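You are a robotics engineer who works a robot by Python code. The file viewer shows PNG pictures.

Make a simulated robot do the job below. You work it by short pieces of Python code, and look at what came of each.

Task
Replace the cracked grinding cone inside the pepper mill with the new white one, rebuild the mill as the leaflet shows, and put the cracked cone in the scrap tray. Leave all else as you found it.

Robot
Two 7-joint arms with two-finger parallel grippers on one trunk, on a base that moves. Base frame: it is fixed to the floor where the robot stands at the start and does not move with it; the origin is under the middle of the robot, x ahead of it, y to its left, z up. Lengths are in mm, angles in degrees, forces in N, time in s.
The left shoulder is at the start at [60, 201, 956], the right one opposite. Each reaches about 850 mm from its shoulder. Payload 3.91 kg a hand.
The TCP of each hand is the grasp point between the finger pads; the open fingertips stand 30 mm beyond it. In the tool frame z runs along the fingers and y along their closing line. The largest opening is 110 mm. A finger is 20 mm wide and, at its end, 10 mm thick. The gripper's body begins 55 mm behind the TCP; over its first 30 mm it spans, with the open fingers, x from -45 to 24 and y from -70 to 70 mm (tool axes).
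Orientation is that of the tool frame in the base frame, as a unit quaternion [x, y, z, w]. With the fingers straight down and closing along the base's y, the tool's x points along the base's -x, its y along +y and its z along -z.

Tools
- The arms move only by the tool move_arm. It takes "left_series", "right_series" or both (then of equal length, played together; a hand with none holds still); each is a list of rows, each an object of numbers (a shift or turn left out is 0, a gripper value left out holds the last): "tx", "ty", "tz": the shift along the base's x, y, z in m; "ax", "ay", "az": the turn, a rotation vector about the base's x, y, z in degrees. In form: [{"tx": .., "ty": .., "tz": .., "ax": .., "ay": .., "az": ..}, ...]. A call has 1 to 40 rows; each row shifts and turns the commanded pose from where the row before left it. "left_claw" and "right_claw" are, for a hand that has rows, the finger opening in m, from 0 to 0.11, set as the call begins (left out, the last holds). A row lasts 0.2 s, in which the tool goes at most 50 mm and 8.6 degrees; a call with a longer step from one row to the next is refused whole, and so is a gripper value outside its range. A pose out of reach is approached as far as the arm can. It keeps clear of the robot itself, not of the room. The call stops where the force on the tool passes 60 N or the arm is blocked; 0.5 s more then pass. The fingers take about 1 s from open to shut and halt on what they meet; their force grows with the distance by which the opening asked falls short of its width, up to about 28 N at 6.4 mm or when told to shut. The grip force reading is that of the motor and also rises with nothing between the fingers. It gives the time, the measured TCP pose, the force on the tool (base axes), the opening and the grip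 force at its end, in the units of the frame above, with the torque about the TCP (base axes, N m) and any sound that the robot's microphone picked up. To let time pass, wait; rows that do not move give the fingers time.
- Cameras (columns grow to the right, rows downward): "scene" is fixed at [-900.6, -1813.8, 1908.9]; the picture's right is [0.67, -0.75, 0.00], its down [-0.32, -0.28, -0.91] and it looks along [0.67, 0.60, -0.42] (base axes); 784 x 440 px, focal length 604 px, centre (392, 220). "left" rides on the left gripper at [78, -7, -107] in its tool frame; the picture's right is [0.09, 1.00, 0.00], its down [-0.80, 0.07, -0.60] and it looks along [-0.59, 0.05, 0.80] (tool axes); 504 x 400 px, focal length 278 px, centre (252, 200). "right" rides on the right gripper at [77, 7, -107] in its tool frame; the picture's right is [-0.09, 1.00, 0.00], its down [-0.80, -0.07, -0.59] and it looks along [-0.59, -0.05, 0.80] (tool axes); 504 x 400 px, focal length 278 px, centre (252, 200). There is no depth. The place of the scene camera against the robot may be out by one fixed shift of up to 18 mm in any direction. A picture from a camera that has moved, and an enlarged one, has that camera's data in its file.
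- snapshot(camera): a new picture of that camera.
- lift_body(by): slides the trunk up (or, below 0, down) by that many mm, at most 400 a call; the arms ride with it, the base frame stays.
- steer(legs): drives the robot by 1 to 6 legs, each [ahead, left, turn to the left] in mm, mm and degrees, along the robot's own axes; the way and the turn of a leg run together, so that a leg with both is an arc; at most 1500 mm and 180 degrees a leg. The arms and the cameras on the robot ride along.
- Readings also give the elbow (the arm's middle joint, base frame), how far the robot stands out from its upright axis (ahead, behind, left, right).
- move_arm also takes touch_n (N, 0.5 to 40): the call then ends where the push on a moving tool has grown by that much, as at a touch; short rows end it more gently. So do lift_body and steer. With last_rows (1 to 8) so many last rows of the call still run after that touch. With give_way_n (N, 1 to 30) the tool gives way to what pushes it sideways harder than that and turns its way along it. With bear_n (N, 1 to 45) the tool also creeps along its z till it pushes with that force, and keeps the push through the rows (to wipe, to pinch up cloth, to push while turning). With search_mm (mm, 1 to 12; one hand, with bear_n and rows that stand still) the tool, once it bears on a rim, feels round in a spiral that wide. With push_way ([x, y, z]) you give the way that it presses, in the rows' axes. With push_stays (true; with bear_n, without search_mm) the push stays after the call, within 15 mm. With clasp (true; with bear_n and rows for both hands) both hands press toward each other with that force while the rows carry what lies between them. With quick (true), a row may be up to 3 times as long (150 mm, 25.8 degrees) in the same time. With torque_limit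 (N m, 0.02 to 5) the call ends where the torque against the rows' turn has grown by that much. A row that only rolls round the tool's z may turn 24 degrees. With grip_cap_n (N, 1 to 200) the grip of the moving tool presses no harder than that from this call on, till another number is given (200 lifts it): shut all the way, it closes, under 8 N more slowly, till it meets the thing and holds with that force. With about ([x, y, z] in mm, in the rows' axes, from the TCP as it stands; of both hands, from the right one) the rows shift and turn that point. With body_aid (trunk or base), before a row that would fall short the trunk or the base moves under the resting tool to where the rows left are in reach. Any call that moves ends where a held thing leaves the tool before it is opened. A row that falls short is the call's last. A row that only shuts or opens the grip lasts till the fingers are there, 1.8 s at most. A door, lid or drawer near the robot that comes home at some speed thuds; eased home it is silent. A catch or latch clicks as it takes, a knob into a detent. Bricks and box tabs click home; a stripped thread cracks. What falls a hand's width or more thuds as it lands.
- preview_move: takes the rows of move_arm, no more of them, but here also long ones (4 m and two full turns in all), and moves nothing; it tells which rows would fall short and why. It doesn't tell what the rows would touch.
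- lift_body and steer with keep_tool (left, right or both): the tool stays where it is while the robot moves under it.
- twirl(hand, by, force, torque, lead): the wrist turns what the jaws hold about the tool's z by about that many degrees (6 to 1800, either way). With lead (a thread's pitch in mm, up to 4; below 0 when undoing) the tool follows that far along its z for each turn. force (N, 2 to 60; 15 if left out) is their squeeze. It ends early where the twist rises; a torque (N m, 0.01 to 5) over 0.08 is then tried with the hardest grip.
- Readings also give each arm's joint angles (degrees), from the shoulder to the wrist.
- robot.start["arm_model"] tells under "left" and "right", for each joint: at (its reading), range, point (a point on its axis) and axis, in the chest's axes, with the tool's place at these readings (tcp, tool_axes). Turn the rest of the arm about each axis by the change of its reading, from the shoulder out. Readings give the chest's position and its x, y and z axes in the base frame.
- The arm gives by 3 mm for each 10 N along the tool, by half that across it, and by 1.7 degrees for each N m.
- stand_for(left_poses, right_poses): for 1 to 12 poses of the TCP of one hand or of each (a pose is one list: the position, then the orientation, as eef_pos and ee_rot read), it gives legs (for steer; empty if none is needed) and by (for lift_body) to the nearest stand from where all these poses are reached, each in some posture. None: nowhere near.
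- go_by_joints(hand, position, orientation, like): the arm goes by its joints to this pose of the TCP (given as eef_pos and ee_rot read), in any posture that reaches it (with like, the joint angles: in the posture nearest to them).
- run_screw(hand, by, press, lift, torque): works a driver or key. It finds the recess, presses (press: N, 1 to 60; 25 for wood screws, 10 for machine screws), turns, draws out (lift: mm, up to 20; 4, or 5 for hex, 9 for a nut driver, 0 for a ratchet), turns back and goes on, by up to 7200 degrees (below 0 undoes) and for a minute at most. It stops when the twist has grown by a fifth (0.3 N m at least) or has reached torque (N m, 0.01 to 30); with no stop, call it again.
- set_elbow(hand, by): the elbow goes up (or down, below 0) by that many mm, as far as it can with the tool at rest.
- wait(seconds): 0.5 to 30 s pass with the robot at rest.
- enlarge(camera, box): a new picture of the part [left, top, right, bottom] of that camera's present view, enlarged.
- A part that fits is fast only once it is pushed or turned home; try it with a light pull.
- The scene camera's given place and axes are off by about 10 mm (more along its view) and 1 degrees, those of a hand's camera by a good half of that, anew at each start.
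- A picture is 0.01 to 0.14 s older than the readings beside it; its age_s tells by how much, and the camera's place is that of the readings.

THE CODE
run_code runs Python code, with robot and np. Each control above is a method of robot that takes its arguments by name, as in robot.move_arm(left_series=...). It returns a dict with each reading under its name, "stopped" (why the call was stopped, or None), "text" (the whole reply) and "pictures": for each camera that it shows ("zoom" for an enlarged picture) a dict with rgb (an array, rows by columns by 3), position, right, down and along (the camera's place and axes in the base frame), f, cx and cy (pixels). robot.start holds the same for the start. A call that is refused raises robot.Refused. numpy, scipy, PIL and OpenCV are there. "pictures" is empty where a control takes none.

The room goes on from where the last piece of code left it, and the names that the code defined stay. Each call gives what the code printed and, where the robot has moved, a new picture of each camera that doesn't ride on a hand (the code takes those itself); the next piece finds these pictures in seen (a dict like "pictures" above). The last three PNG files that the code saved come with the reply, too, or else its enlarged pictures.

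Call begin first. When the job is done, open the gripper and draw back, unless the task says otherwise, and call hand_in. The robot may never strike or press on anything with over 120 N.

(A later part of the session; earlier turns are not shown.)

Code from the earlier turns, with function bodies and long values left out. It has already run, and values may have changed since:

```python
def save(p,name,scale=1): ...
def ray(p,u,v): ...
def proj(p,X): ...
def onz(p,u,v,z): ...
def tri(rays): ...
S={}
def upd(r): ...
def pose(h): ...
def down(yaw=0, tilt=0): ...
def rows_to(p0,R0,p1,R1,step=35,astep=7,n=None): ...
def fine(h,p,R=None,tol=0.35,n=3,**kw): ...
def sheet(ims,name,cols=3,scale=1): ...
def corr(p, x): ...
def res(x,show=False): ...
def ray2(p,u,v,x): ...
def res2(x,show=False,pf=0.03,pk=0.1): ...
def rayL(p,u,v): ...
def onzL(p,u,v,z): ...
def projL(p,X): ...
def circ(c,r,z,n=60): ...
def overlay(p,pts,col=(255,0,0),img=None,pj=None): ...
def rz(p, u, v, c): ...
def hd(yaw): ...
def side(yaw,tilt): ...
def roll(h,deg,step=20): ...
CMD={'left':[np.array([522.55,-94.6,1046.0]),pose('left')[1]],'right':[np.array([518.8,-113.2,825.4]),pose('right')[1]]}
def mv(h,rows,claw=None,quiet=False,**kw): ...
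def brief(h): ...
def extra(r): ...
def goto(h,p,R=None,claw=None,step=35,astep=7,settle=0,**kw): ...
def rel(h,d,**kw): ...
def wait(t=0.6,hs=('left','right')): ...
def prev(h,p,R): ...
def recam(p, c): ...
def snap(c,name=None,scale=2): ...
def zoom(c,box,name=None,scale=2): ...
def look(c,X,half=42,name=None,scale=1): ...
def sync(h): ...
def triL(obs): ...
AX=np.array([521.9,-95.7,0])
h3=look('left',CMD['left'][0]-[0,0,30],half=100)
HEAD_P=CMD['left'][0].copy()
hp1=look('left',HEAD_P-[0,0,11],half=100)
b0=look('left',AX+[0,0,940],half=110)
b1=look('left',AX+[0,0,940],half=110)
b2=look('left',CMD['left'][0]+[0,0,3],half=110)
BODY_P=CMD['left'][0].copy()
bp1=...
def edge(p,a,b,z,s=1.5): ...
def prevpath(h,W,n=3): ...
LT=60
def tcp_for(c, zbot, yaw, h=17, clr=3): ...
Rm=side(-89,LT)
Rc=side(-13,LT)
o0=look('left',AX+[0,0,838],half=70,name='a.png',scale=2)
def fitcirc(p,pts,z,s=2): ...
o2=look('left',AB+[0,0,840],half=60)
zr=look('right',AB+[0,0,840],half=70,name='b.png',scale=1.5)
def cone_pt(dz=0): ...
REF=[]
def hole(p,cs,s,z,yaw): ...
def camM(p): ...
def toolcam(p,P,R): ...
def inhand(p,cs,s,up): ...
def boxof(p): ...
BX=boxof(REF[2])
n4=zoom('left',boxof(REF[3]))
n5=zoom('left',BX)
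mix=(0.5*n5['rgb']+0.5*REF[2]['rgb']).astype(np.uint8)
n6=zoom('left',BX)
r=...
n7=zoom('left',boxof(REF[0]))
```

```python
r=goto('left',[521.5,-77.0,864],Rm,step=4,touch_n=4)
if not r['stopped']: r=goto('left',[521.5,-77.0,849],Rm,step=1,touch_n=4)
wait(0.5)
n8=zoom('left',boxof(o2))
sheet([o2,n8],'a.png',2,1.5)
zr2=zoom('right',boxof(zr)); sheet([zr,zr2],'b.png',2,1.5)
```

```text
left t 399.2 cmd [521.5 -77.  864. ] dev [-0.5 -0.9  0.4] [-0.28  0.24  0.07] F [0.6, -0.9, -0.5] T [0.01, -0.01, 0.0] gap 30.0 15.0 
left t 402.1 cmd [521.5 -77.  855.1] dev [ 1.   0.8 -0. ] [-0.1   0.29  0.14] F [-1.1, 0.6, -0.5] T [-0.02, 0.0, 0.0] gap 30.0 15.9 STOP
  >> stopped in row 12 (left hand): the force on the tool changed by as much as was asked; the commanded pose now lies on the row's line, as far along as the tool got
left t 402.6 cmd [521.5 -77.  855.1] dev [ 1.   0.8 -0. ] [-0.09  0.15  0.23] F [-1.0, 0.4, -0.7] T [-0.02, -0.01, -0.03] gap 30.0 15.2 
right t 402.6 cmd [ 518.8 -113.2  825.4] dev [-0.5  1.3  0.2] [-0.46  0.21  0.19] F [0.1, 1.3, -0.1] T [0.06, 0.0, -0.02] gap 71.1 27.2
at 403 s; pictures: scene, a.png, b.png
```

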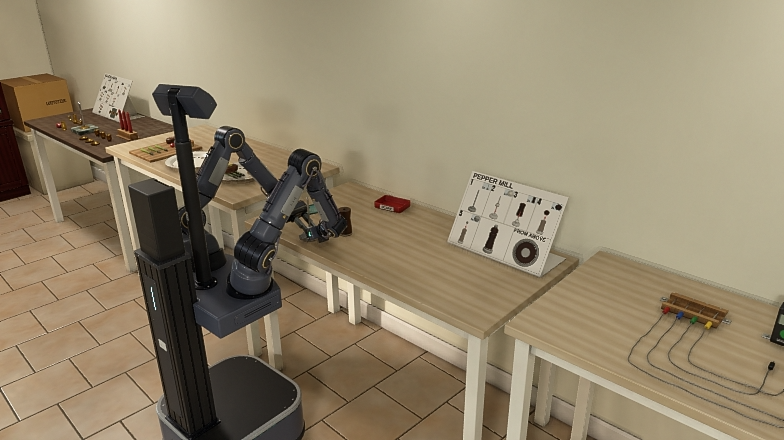

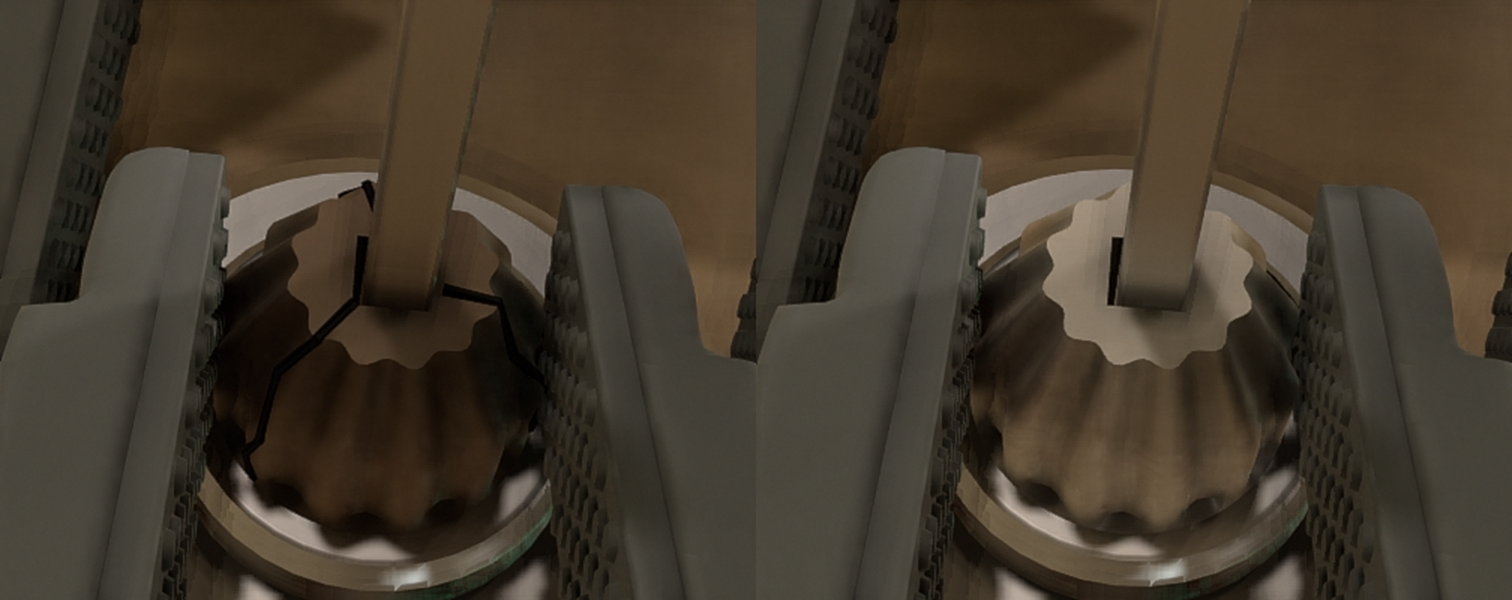

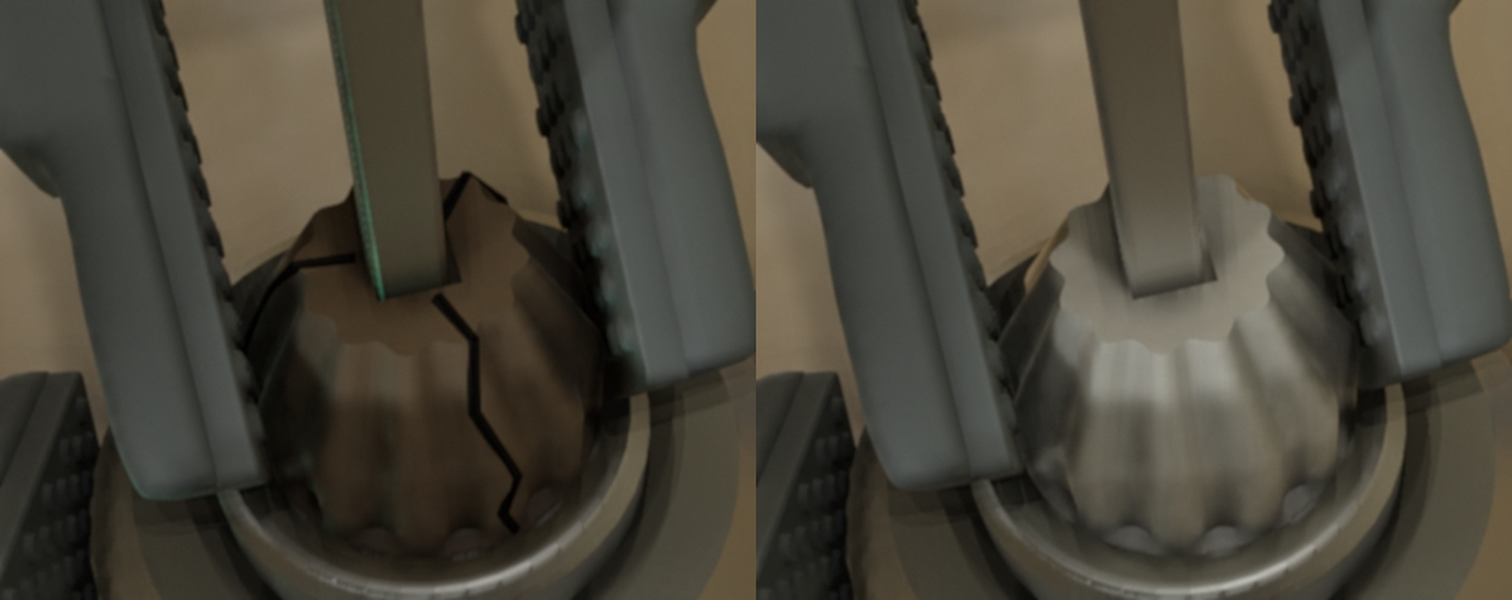

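```python
CMD['left'][0][2]=854.3
rel('left',[0,0,-0.5],settle=1)
mv('left',[{}]*5,claw=44)
rel('left',[0,5,8],step=4,touch_n=5)
goto('left',[520.8,-33.7,869.7],Rm,step=12,settle=2)
n9=zoom('left',boxof(o0)); sheet([o0,n9],'a.png',2,1.5)
goto('left',[522,30,960],Rm)
goto('left',[530,60,1050],down(91))
goto('left',[540,30,1060],down(10),claw=70)
goto('left',[600,-40,1045],down(-90))
print(S['left_joint angles'])
goto('left',[630,-120,1000],down(-90),step=25)
goto('left',[645,-175,966.5],down(-90),step=20)
goto('left',BODY_P,down(-90),step=6,touch_n=4)
wait(0.5,['left'])
bp2=zoom('left',boxof(bp1)); sheet([bp1,bp2,(0.5*bp1['rgb']+0.5*bp2['rgb']).astype(np.uint8)],'b.png',2,1.5)
```

```text
left t 403.1 cmd [521.5 -77.  853.8] dev [0.8 0.8 1.2] [-0.16  0.13  0.04] F [0.6, 0.3, 2.3] T [-0.03, -0.02, -0.03] gap 30.0 15.2 
left t 404.7 cmd [521.5 -77.  853.8] dev [ 0.4 -0.3 -0.4] [-0.16  0.21  0.18] F [1.2, 0.6, 0.0] T [0.01, -0.04, 0.0] gap 44.1 0.0 
left t 405.8 cmd [521.5 -72.  861.8] dev [-0.5 -1.1 -0.2] [-0.16  0.21  0.18] F [-0.8, 0.1, 0.7] T [0.03, -0.03, 0.0] gap 44.1 0.0 
left t 407.1 cmd [520.8 -33.7 869.7] dev [ 0.1 -0.2 -0.2] [-0.16  0.21  0.18] F [0.1, -0.4, -0.2] T [-0.03, -0.01, -0.01] gap 44.1 0.1 
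left t 408.4 cmd [522.  30. 960.] dev [-0.6 -0.8  0.9] [0.02 0.18 0.11] F [0.2, -0.8, 0.3] T [0.02, -0.01, -0.01] gap 44.1 0.0 
left t 411.3 cmd [ 530.   60. 1050.] dev [ 0.3 -2.7 -0.7] [0.16 0.16 0.38] F [-0.2, 0.2, 0.4] T [-0.02, -0.01, -0.01] gap 44.1 0.1 
left t 414.1 cmd [ 540.   30. 1060.] dev [-1.1 -2.1 -0.3] [-0.03  0.34  0.44] F [0.1, 0.4, 0.1] T [0.03, -0.01, -0.03] gap 70.2 0.1 
left t 417.5 cmd [ 600.  -40. 1045.] dev [-1.2 -1.7  0.8] [0.24 0.4  0.24] F [0.9, 0.3, -0.7] T [-0.03, 0.0, -0.02] gap 70.2 0.0 
[-32.1, 42.3, -5.6, 53.4, -14.1, 94.1, -62.0]
left t 419.4 cmd [ 630. -120. 1000.] dev [ 0.1 -1.3  1.2] [ 0.   -0.    0.32] F [0.1, 0.2, 0.4] T [0.05, 0.04, 0.01] gap 70.2 0.1 
left t 420.8 cmd [ 645.  -175.   966.5] dev [-0.7 -1.  -1. ] [ 0.16 -0.    0.32] F [0.2, 0.3, -0.6] T [0.04, 0.0, -0.03] gap 70.2 0.0 
left t 423.1 cmd [ 645.  -175.   916.5] dev [ 1.3 -2.7 -0.9] [ 0.16 -0.    0.32] F [0.5, -0.7, 0.5] T [0.0, -0.04, 0.0] gap 70.2 0.1 
left t 423.6 cmd [ 645.  -175.   916.5] dev [ 1.3 -2.6 -0.6] [ 0.16 -0.    0.32] F [-0.4, -0.5, 0.5] T [0.01, 0.02, -0.04] gap 70.2 0.0
at 424 s; pictures: scene, a.png, b.png
```

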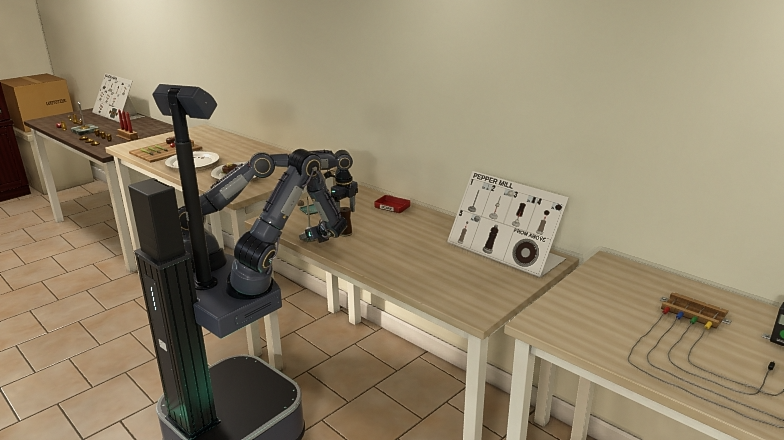

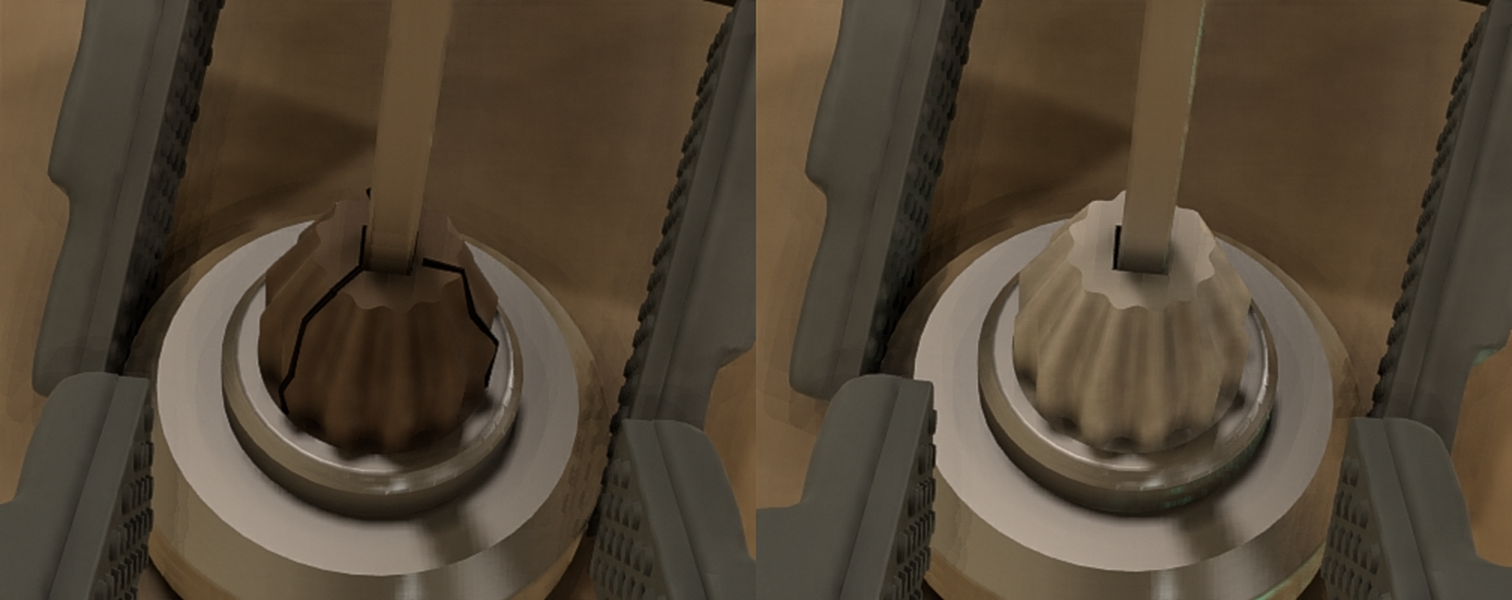

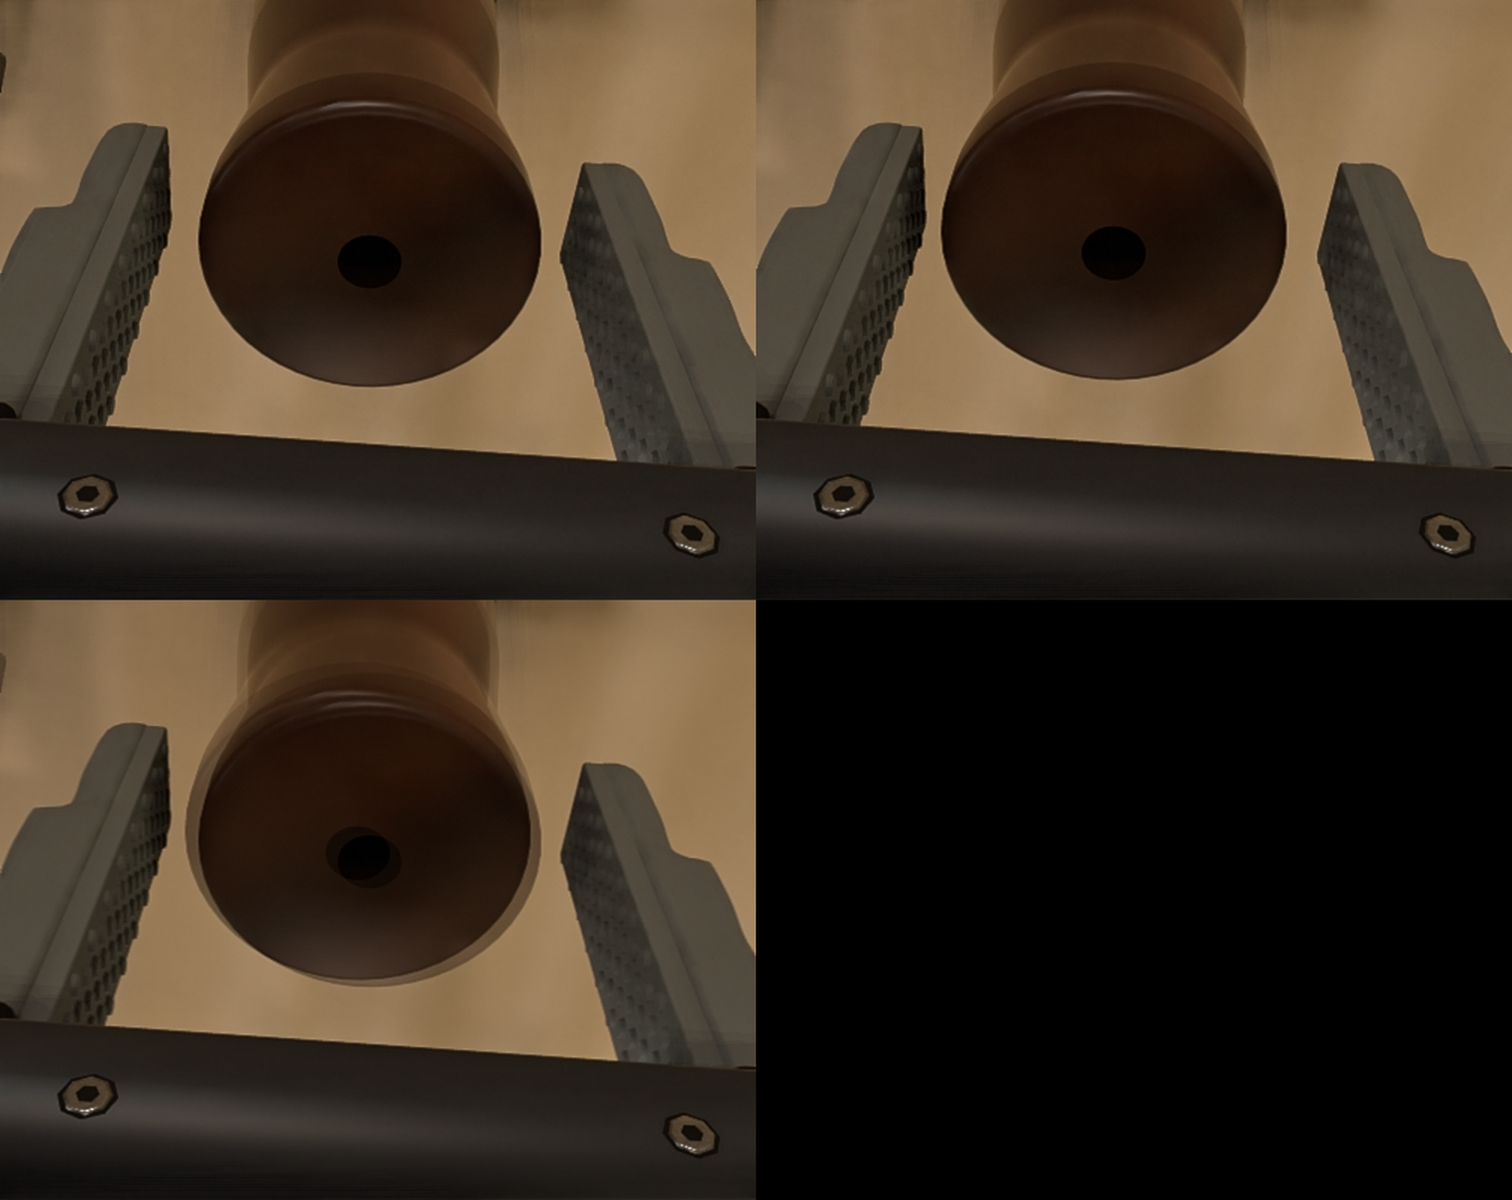

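```python
def mixs(a,b): return (0.5*a['rgb']+0.5*b['rgb']).astype(np.uint8)
rel('left',[-1.6,2.0,0.4],step=1,settle=3)
bp2=zoom('left',boxof(bp1)); sheet([bp1,bp2,mixs(bp1,bp2)],'b.png',3,1)
```

```text
left t 424.9 cmd [ 643.4 -173.   916.9] dev [ 2.6 -1.  -0.7] [ 0.16 -0.    0.32] F [-0.4, -0.6, 0.1] T [0.0, 0.0, 0.01] gap 70.2 0.0
at 425 s; pictures: scene, b.png
```

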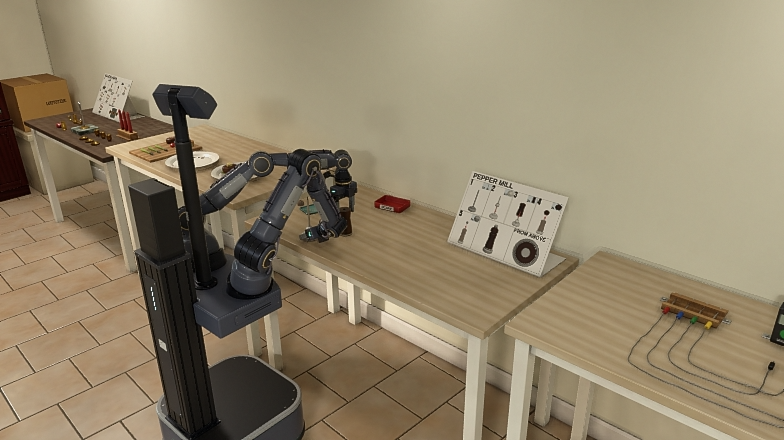

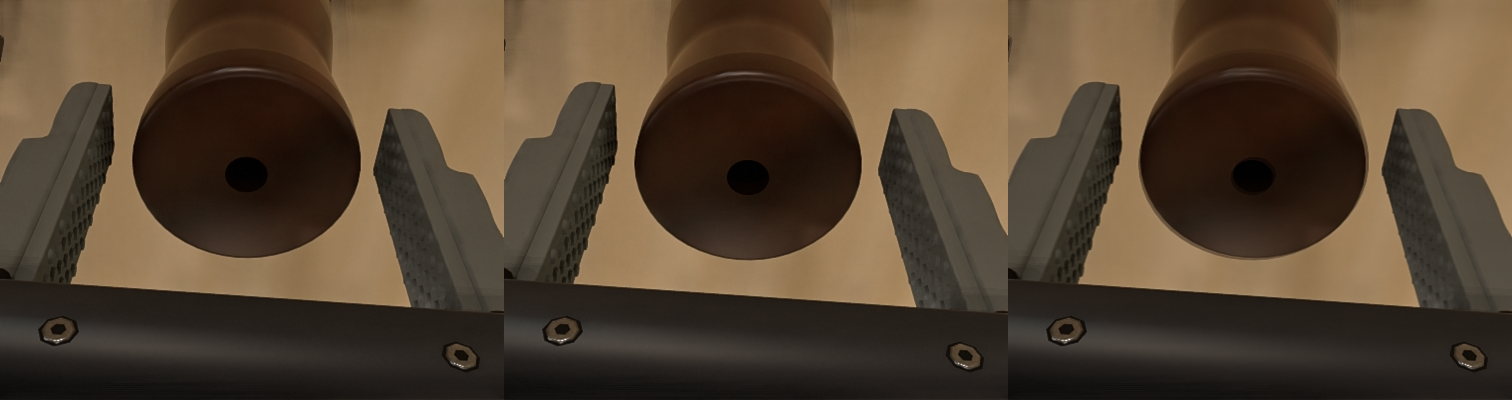

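```python
rel('left',[-0.4,-0.6,0],settle=2)
mv('left',[{}]*6,claw=0,grip_cap_n=6)
mv('left',[{}]*3,claw=0,grip_cap_n=25)
r=rel('left',[0,0,14],step=3,settle=2)
bp3=zoom('left',boxof(b2))
for w in ([645,-175,985],[615,-95,1050],[578,-75,1118],[560,-85,1124]):
    r=goto('left',w,step=20)
    if r['stopped']: break
goto('left',AX+[0,0,1122],step=10,settle=3)
bp4=zoom('left',boxof(b2))
sheet([b2,bp3,mixs(b2,bp4)],'a.png',3,1)
z2=look('scene',AX+[0,0,975],half=25,name='b.png',scale=1.3)
snap('left','c.png')
```

```text
left t 425.6 cmd [ 643.  -173.6  916.9] dev [ 1.  -0.8 -1.2] [ 0.16 -0.    0.32] F [0.6, 0.0, -0.3] T [-0.02, -0.03, 0.0] gap 70.2 0.0 
left t 429.0 cmd [ 643.  -173.6  916.9] dev [ 1.1 -1.3 -0.9] [-0.   -0.    0.32] F [-0.4, 2.5, 1.6] T [0.05, -0.06, 0.02] gap 54.0 7.5 
left t 429.7 cmd [ 643.  -173.6  916.9] dev [ 1.1 -0.8 -1. ] [-0.   -0.    0.32] F [0.7, 0.3, 2.4] T [0.02, -0.06, 0.02] gap 53.4 24.2 
left t 431.2 cmd [ 643.  -173.6  930.9] dev [ 1.6 -2.7 -0.3] [ 0.16 -0.    0.32] F [-0.1, -0.9, -2.2] T [-0.01, 0.0, 0.02] gap 53.4 24.1 
left t 432.3 cmd [ 645. -175.  985.] dev [ 0.2 -2.6 -0.7] [0.08 0.08 0.32] F [0.4, -0.1, -1.6] T [0.04, 0.0, 0.02] gap 53.4 24.3 
left t 433.9 cmd [ 615.  -95. 1050.] dev [ 1.7 -2.7 -0.2] [0.   0.16 0.32] F [0.4, -0.3, -1.5] T [-0.01, -0.01, 0.0] gap 53.4 23.7 
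left t 435.0 cmd [ 578.  -75. 1118.] dev [-0.3 -3.7 -0.2] [-0.   -0.    0.32] F [0.4, 0.4, -1.5] T [-0.01, 0.0, -0.03] gap 53.4 23.9 
left t 435.8 cmd [ 560.  -85. 1124.] dev [ 1.5 -1.6 -0.5] [ 0.16 -0.    0.32] F [1.0, -0.3, -0.8] T [0.02, -0.02, 0.02] gap 53.4 24.0 
left t 437.3 cmd [ 521.9  -95.7 1122. ] dev [ 2.4 -1.3 -1.5] [0.   0.16 0.32] F [-0.5, -0.5, -2.1] T [0.02, 0.0, 0.01] gap 53.4 24.1
at 437 s; pictures: scene, a.png, b.png, c.png
```

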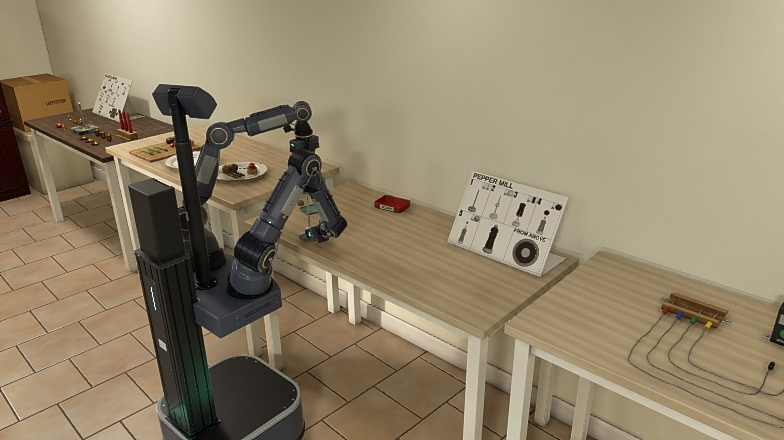

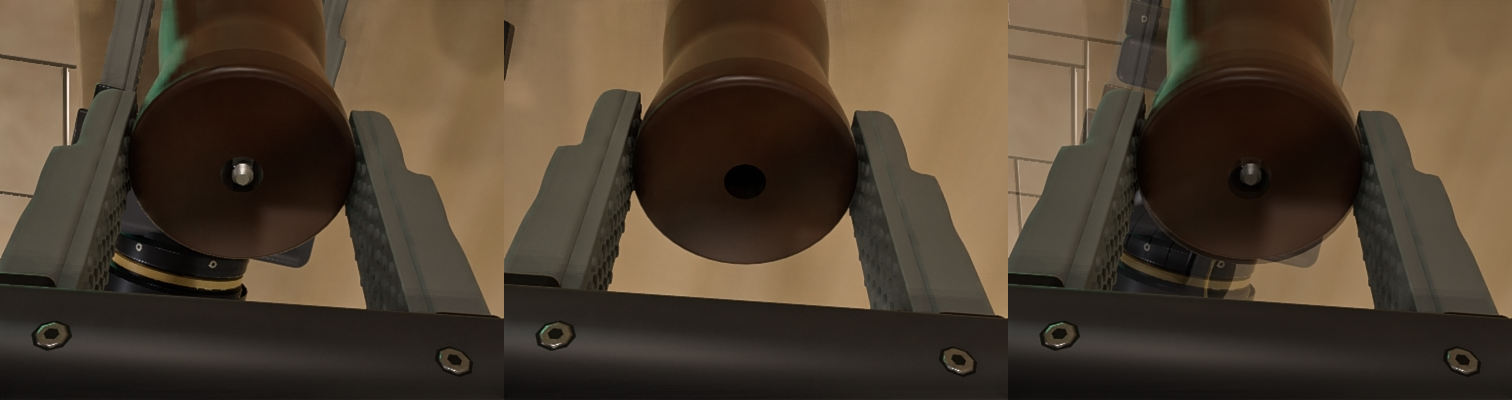

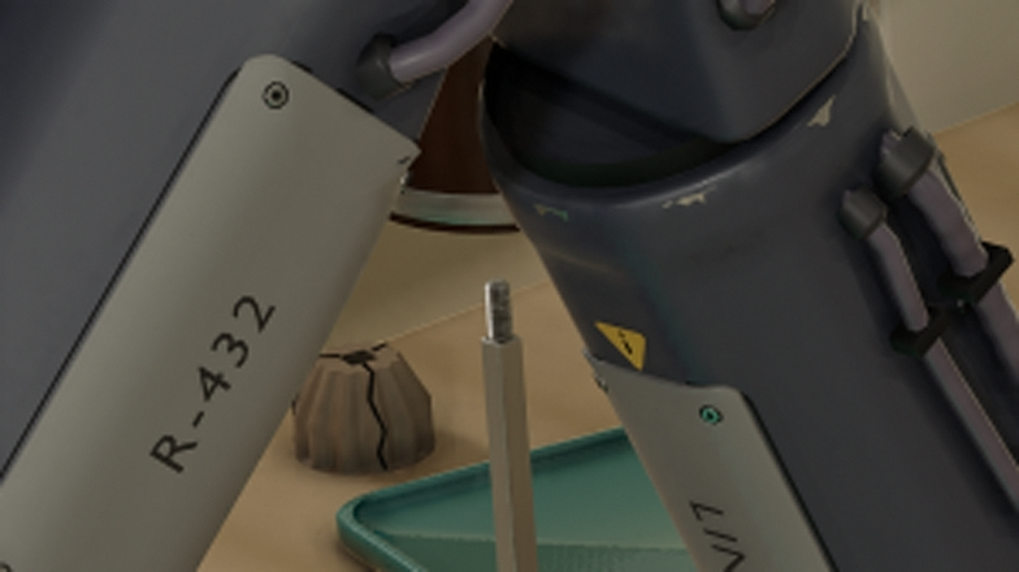

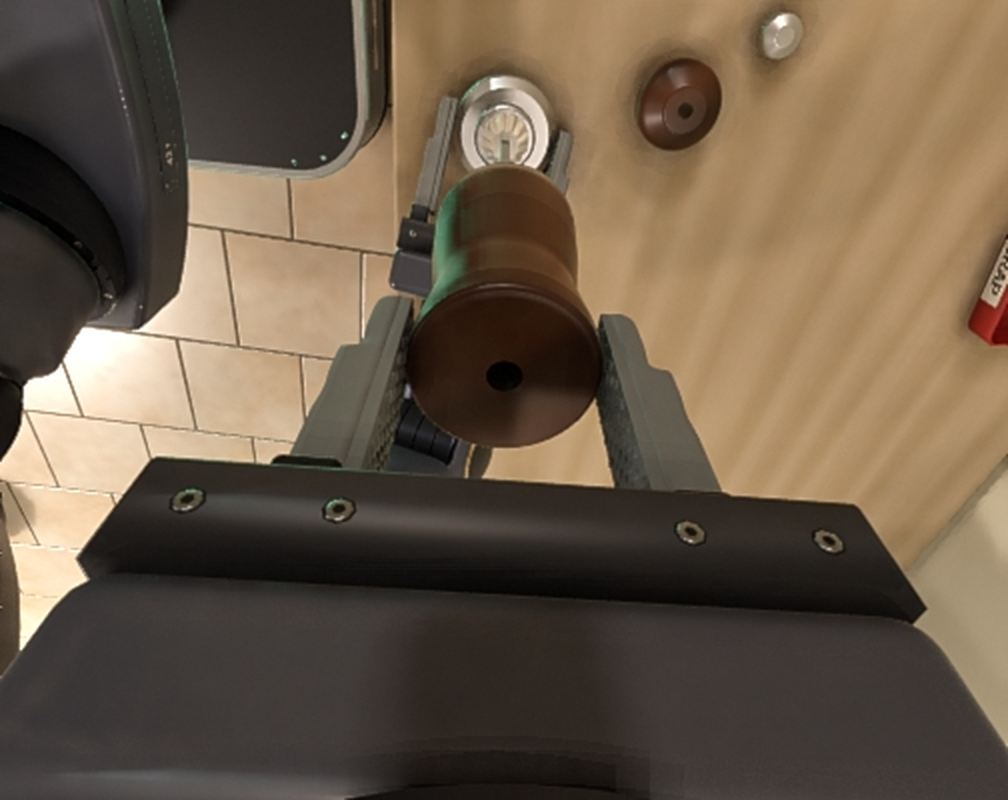

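```python
BA=np.array([521.3,-93.6,0])
goto('left',BA+[0,0,1112],step=3,touch_n=3)
r=goto('left',BA+[0,0,1085],step=2,touch_n=3)
if not r['stopped']: r=goto('left',BA+[0,0,987],step=3,touch_n=3)
wait(0.5)
bp5=zoom('left',boxof(b2)); sheet([b2,bp5],'a.png',2,1.5)
snap('right','b.png')
```

```text
left t 438.6 cmd [ 521.3  -93.6 1112. ] dev [ 2.  -2.3 -1.7] [-0.   -0.    0.32] F [-0.2, -0.7, -1.0] T [0.01, -0.01, 0.03] gap 53.4 24.1 
left t 441.8 cmd [ 521.3  -93.6 1085. ] dev [ 0.2 -1.7  0.4] [0.08 0.08 0.32] F [1.3, 0.1, -1.9] T [-0.04, 0.01, -0.04] gap 53.4 24.2 
left t 448.9 cmd [521.3 -93.6 987. ] dev [ 1.5 -2.5 -2.5] [0.08 0.08 0.32] F [1.1, 1.1, -2.4] T [0.06, -0.03, -0.02] gap 53.4 23.7 
left t 449.4 cmd [521.3 -93.6 987. ] dev [ 1.6 -2.6 -2.3] [ 0.16 -0.    0.32] F [-0.5, 0.7, -1.6] T [0.02, -0.02, 0.03] gap 53.4 23.9 
right t 449.4 cmd [ 518.8 -113.2  825.4] dev [-0.6  1.   0.2] [-0.39  0.19  0.38] F [0.0, -1.0, 0.4] T [0.02, 0.09, 0.05] gap 71.1 27.5
at 449 s; pictures: scene, a.png, b.png
```

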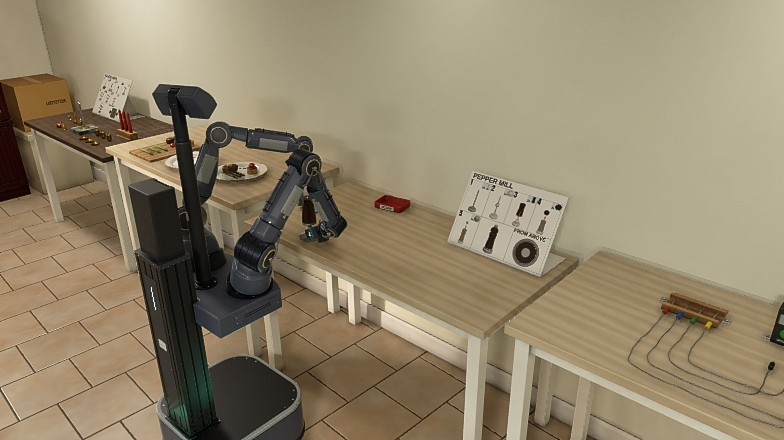

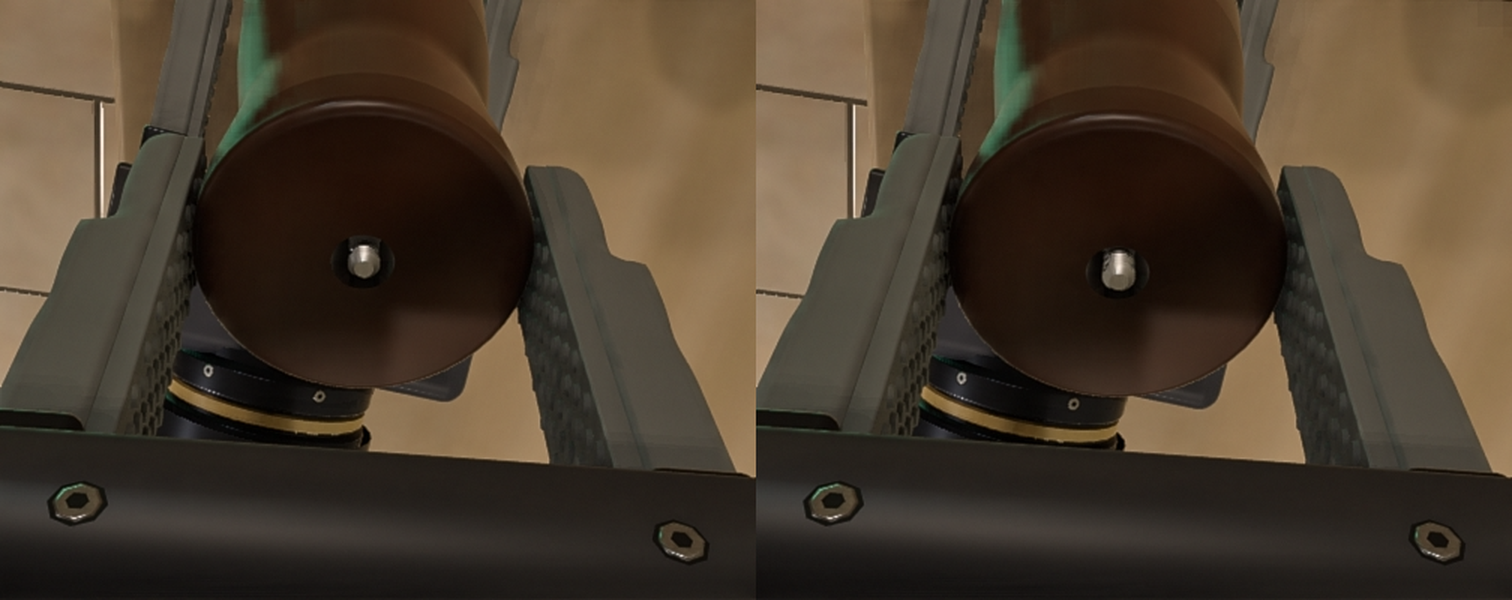

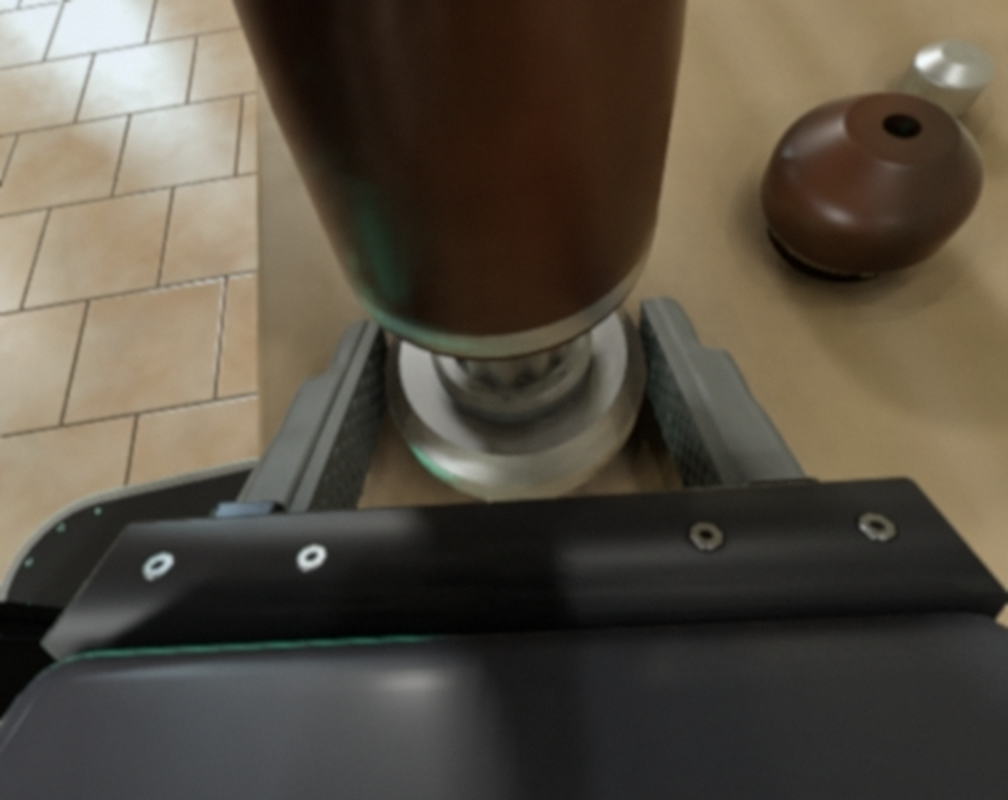

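```python
BA=np.array([521.1,-92.8,0])
r=goto('left',BA+[0,0,952],step=2,touch_n=4)
if not r['stopped']: r=goto('left',BA+[0,0,932],step=1,touch_n=4)
wait(0.5)
bp6=zoom('left',boxof(b1)); sheet([b1,bp6],'a.png',2,1.5)
snap('right','b.png')
```

```text
left t 453.5 cmd [521.1 -92.8 952. ] dev [-0.1 -2.1 -1.2] [-0.   -0.    0.32] F [0.9, -0.2, -0.8] T [0.0, -0.01, 0.01] gap 53.4 23.9 
left t 457.2 cmd [521.1 -92.8 938.8] dev [ 0.4 -3.4  0. ] [-0.   -0.    0.32] F [0.6, 0.2, -1.5] T [-0.04, 0.02, -0.01] gap 53.4 23.9 STOP
  >> stopped in row 16 (left hand): the force on the tool changed by as much as was asked; the commanded pose now lies on the row's line, as far along as the tool got
left t 457.8 cmd [521.1 -92.8 938.8] dev [ 0.6 -3.2  0.1] [0.   0.16 0.32] F [-0.1, 0.8, -2.0] T [0.01, -0.02, -0.01] gap 53.4 23.7 
right t 457.8 cmd [ 518.8 -113.2  825.4] dev [-0.5  1.   0.2] [-0.36  0.09  0.22] F [-0.1, -1.2, -0.1] T [0.07, -0.04, 0.05] gap 71.1 27.2
at 458 s; pictures: scene, a.png, b.png
```

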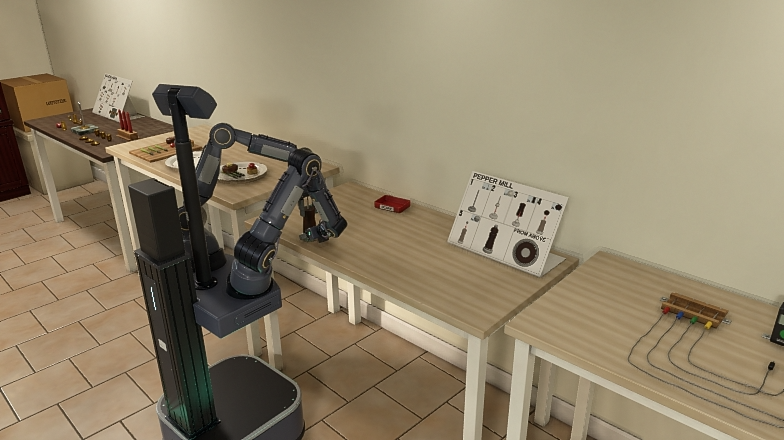

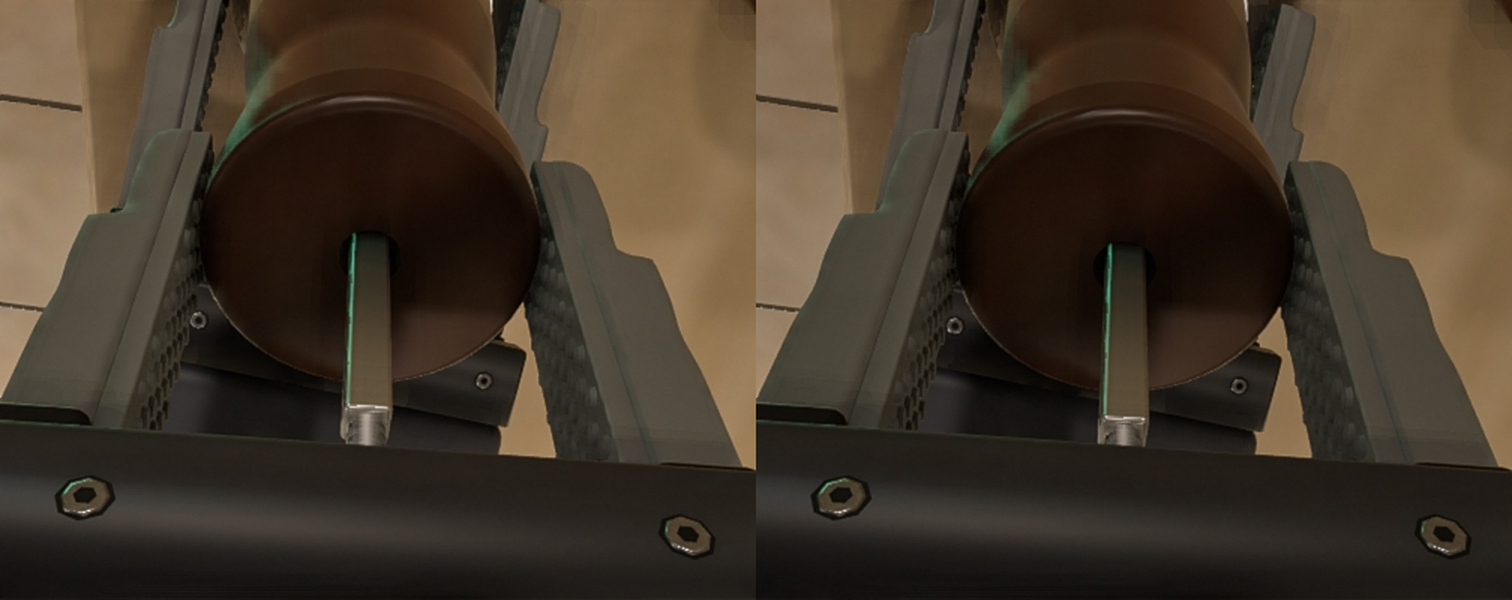

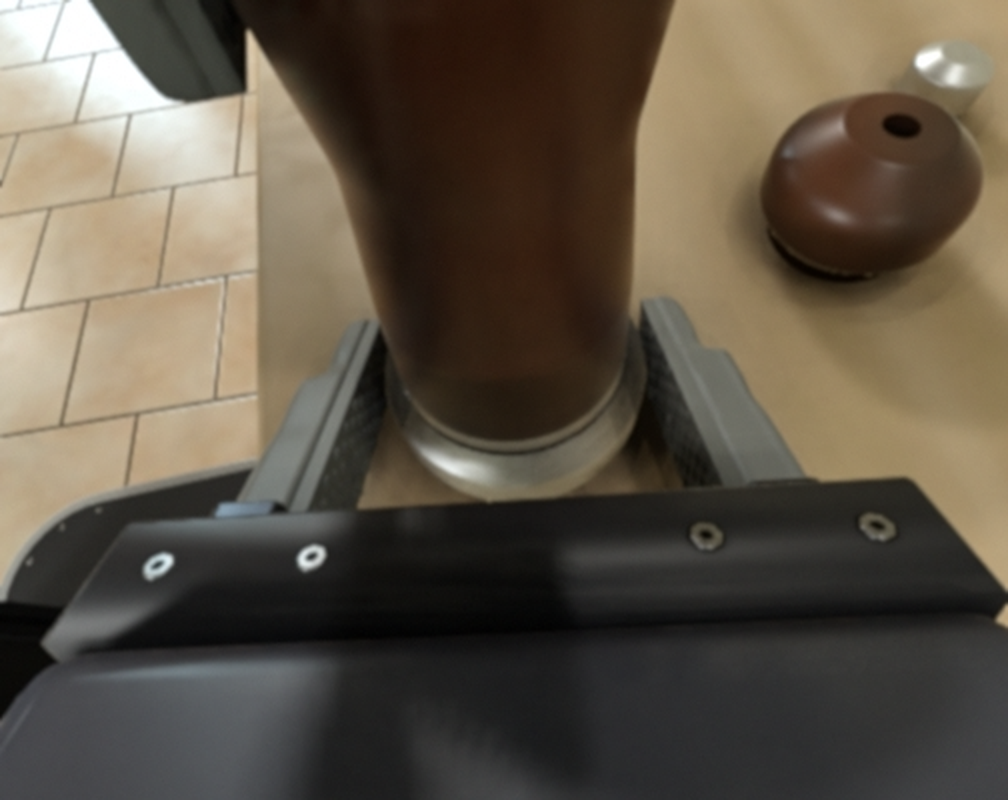

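```python
rel('left',[0,0,-0.6],settle=1)
mv('left',[{}]*5,claw=72)
bp7=zoom('left',boxof(b0))
goto('left',BA+[0,0,1035],step=12)
goto('left',[635,-63.5,1035],step=25)
goto('left',[634.5,-63.5,890],step=25)
goto('left',[634.5,-63.5,HEAD_P[2]+0.5],step=6,touch_n=4)
wait(0.5,['left'])
hp2=zoom('left',boxof(hp1))
sheet([b0,bp7,mixs(b0,bp7),hp1,hp2,mixs(hp1,hp2)],'a.png',3,1)
```

```text
left t 458.2 cmd [521.1 -92.8 938.2] dev [-0.  -3.1  0.7] [-0.   -0.16  0.32] F [-0.2, -0.1, 0.9] T [-0.02, -0.04, 0.02] gap 53.4 23.6 
left t 459.8 cmd [521.1 -92.8 938.2] dev [-0.5 -2.8 -1.2] [-0.   -0.    0.32] F [-0.2, -0.5, -0.5] T [0.01, 0.01, -0.01] gap 71.6 0.1 
left t 462.1 cmd [ 521.1  -92.8 1035. ] dev [-0.6 -0.9  1.2] [-0.   -0.    0.32] F [0.0, -0.4, -0.9] T [0.01, 0.0, -0.02] gap 71.6 0.1 
left t 463.5 cmd [ 635.   -63.5 1035. ] dev [ 0.3 -0.6  0.1] [0.16 0.16 0.32] F [0.6, 0.4, 0.1] T [-0.02, 0.0, 0.0] gap 71.6 0.1 
left t 465.2 cmd [634.5 -63.5 890. ] dev [ 1.3 -2.7 -1.8] [0.16 0.16 0.32] F [-0.2, -0.5, -0.3] T [-0.03, 0.03, -0.01] gap 71.6 0.1 
left t 467.6 cmd [634.5 -63.5 840.7] dev [ 0.3 -2.7  0.1] [ 0.16 -0.    0.32] F [-0.4, -0.5, 0.3] T [-0.02, 0.02, -0.01] gap 71.6 0.1 
left t 468.1 cmd [634.5 -63.5 840.7] dev [ 0.3 -2.7  0.1] [ 0.16 -0.    0.32] F [-0.4, -0.1, 0.4] T [-0.03, -0.01, -0.02] gap 71.6 0.1
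at 468 s; pictures: scene, a.png
```

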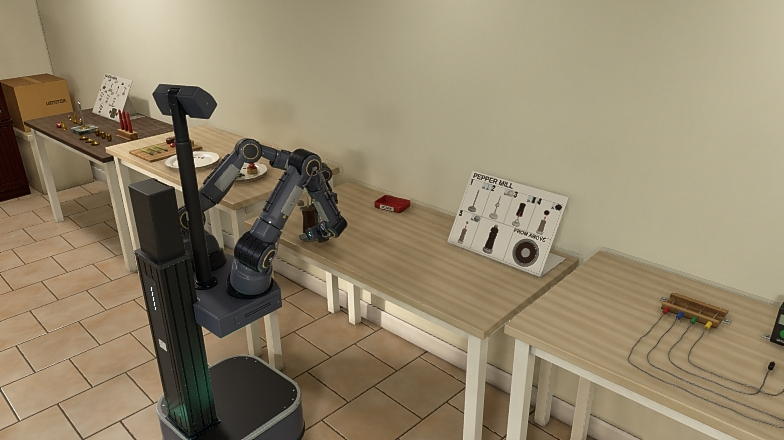

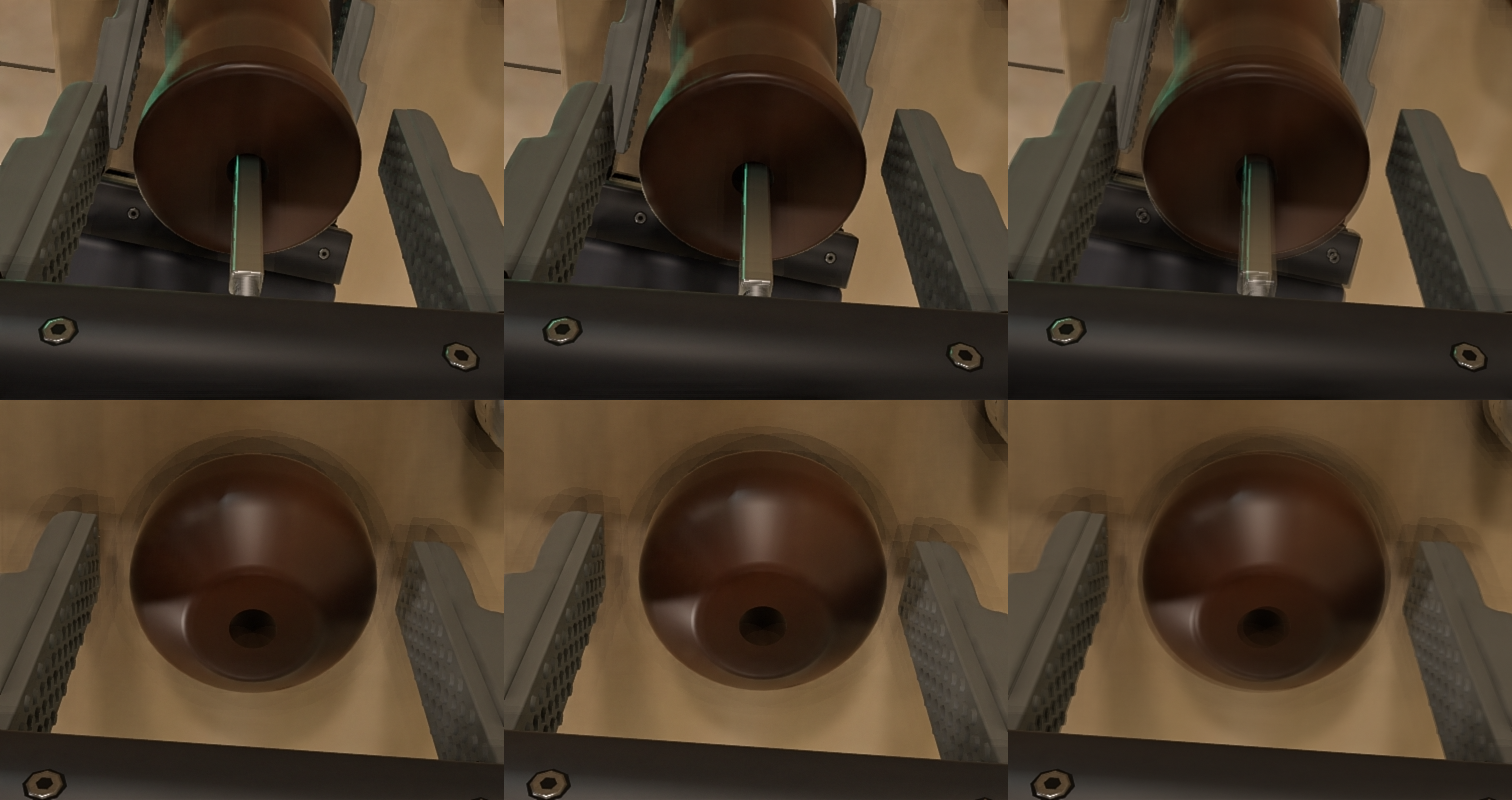

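```python
rel('left',[1.1,0.5,0],settle=2)
mv('left',[{}]*6,claw=0,grip_cap_n=6)
mv('left',[{}]*3,claw=0,grip_cap_n=20)
rel('left',[0,0,14],step=3,settle=1)
goto('left',[635,-63.5,1041],step=25)
HA=np.array([521.8,-94.2,0])
goto('left',HA+[25,8,1041],step=20)
goto('left',HA+[0,0,1041],step=8,settle=4)
h4=zoom('left',boxof(h3))
sheet([h3,h4,mixs(h3,h4)],'a.png',2,1.5)
```

```text
left t 468.8 cmd [635.6 -63.  840.7] dev [ 0.1 -3.5  0.4] [0.16 0.16 0.32] F [0.7, 0.4, 1.5] T [0.0, 0.01, -0.02] gap 71.6 0.0 
left t 472.2 cmd [635.6 -63.  840.7] dev [ 1.3 -2.5  0.1] [0.08 0.24 0.32] F [-1.4, -0.8, 3.0] T [-0.03, 0.01, -0.01] gap 54.8 7.5 
left t 473.1 cmd [635.6 -63.  840.7] dev [ 1.1 -2.5  0.1] [-0.08  0.24  0.32] F [-0.7, -1.2, 3.4] T [-0.01, 0.03, -0.01] gap 54.0 15.9 
left t 474.7 cmd [635.6 -63.  854.7] dev [ 0.8 -2.7  0.6] [0.   0.32 0.32] F [0.2, -1.0, 0.4] T [0.0, -0.02, 0.02] gap 54.0 16.1 
left t 476.7 cmd [ 635.   -63.5 1041. ] dev [ 1.4 -2.8 -1.3] [0.   0.16 0.32] F [0.3, 0.3, 0.7] T [0.0, 0.02, -0.01] gap 54.0 15.9 
left t 478.1 cmd [ 546.8  -86.2 1041. ] dev [ 0.3 -3.1 -0.6] [0.   0.16 0.32] F [0.1, 0.5, -0.5] T [-0.01, 0.01, 0.0] gap 54.0 16.3 
left t 479.7 cmd [ 521.8  -94.2 1041. ] dev [ 0.8 -1.5 -0.1] [0.   0.32 0.32] F [0.1, 0.8, -0.3] T [0.0, 0.02, -0.03] gap 54.0 15.9
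at 480 s; pictures: scene, a.png
```

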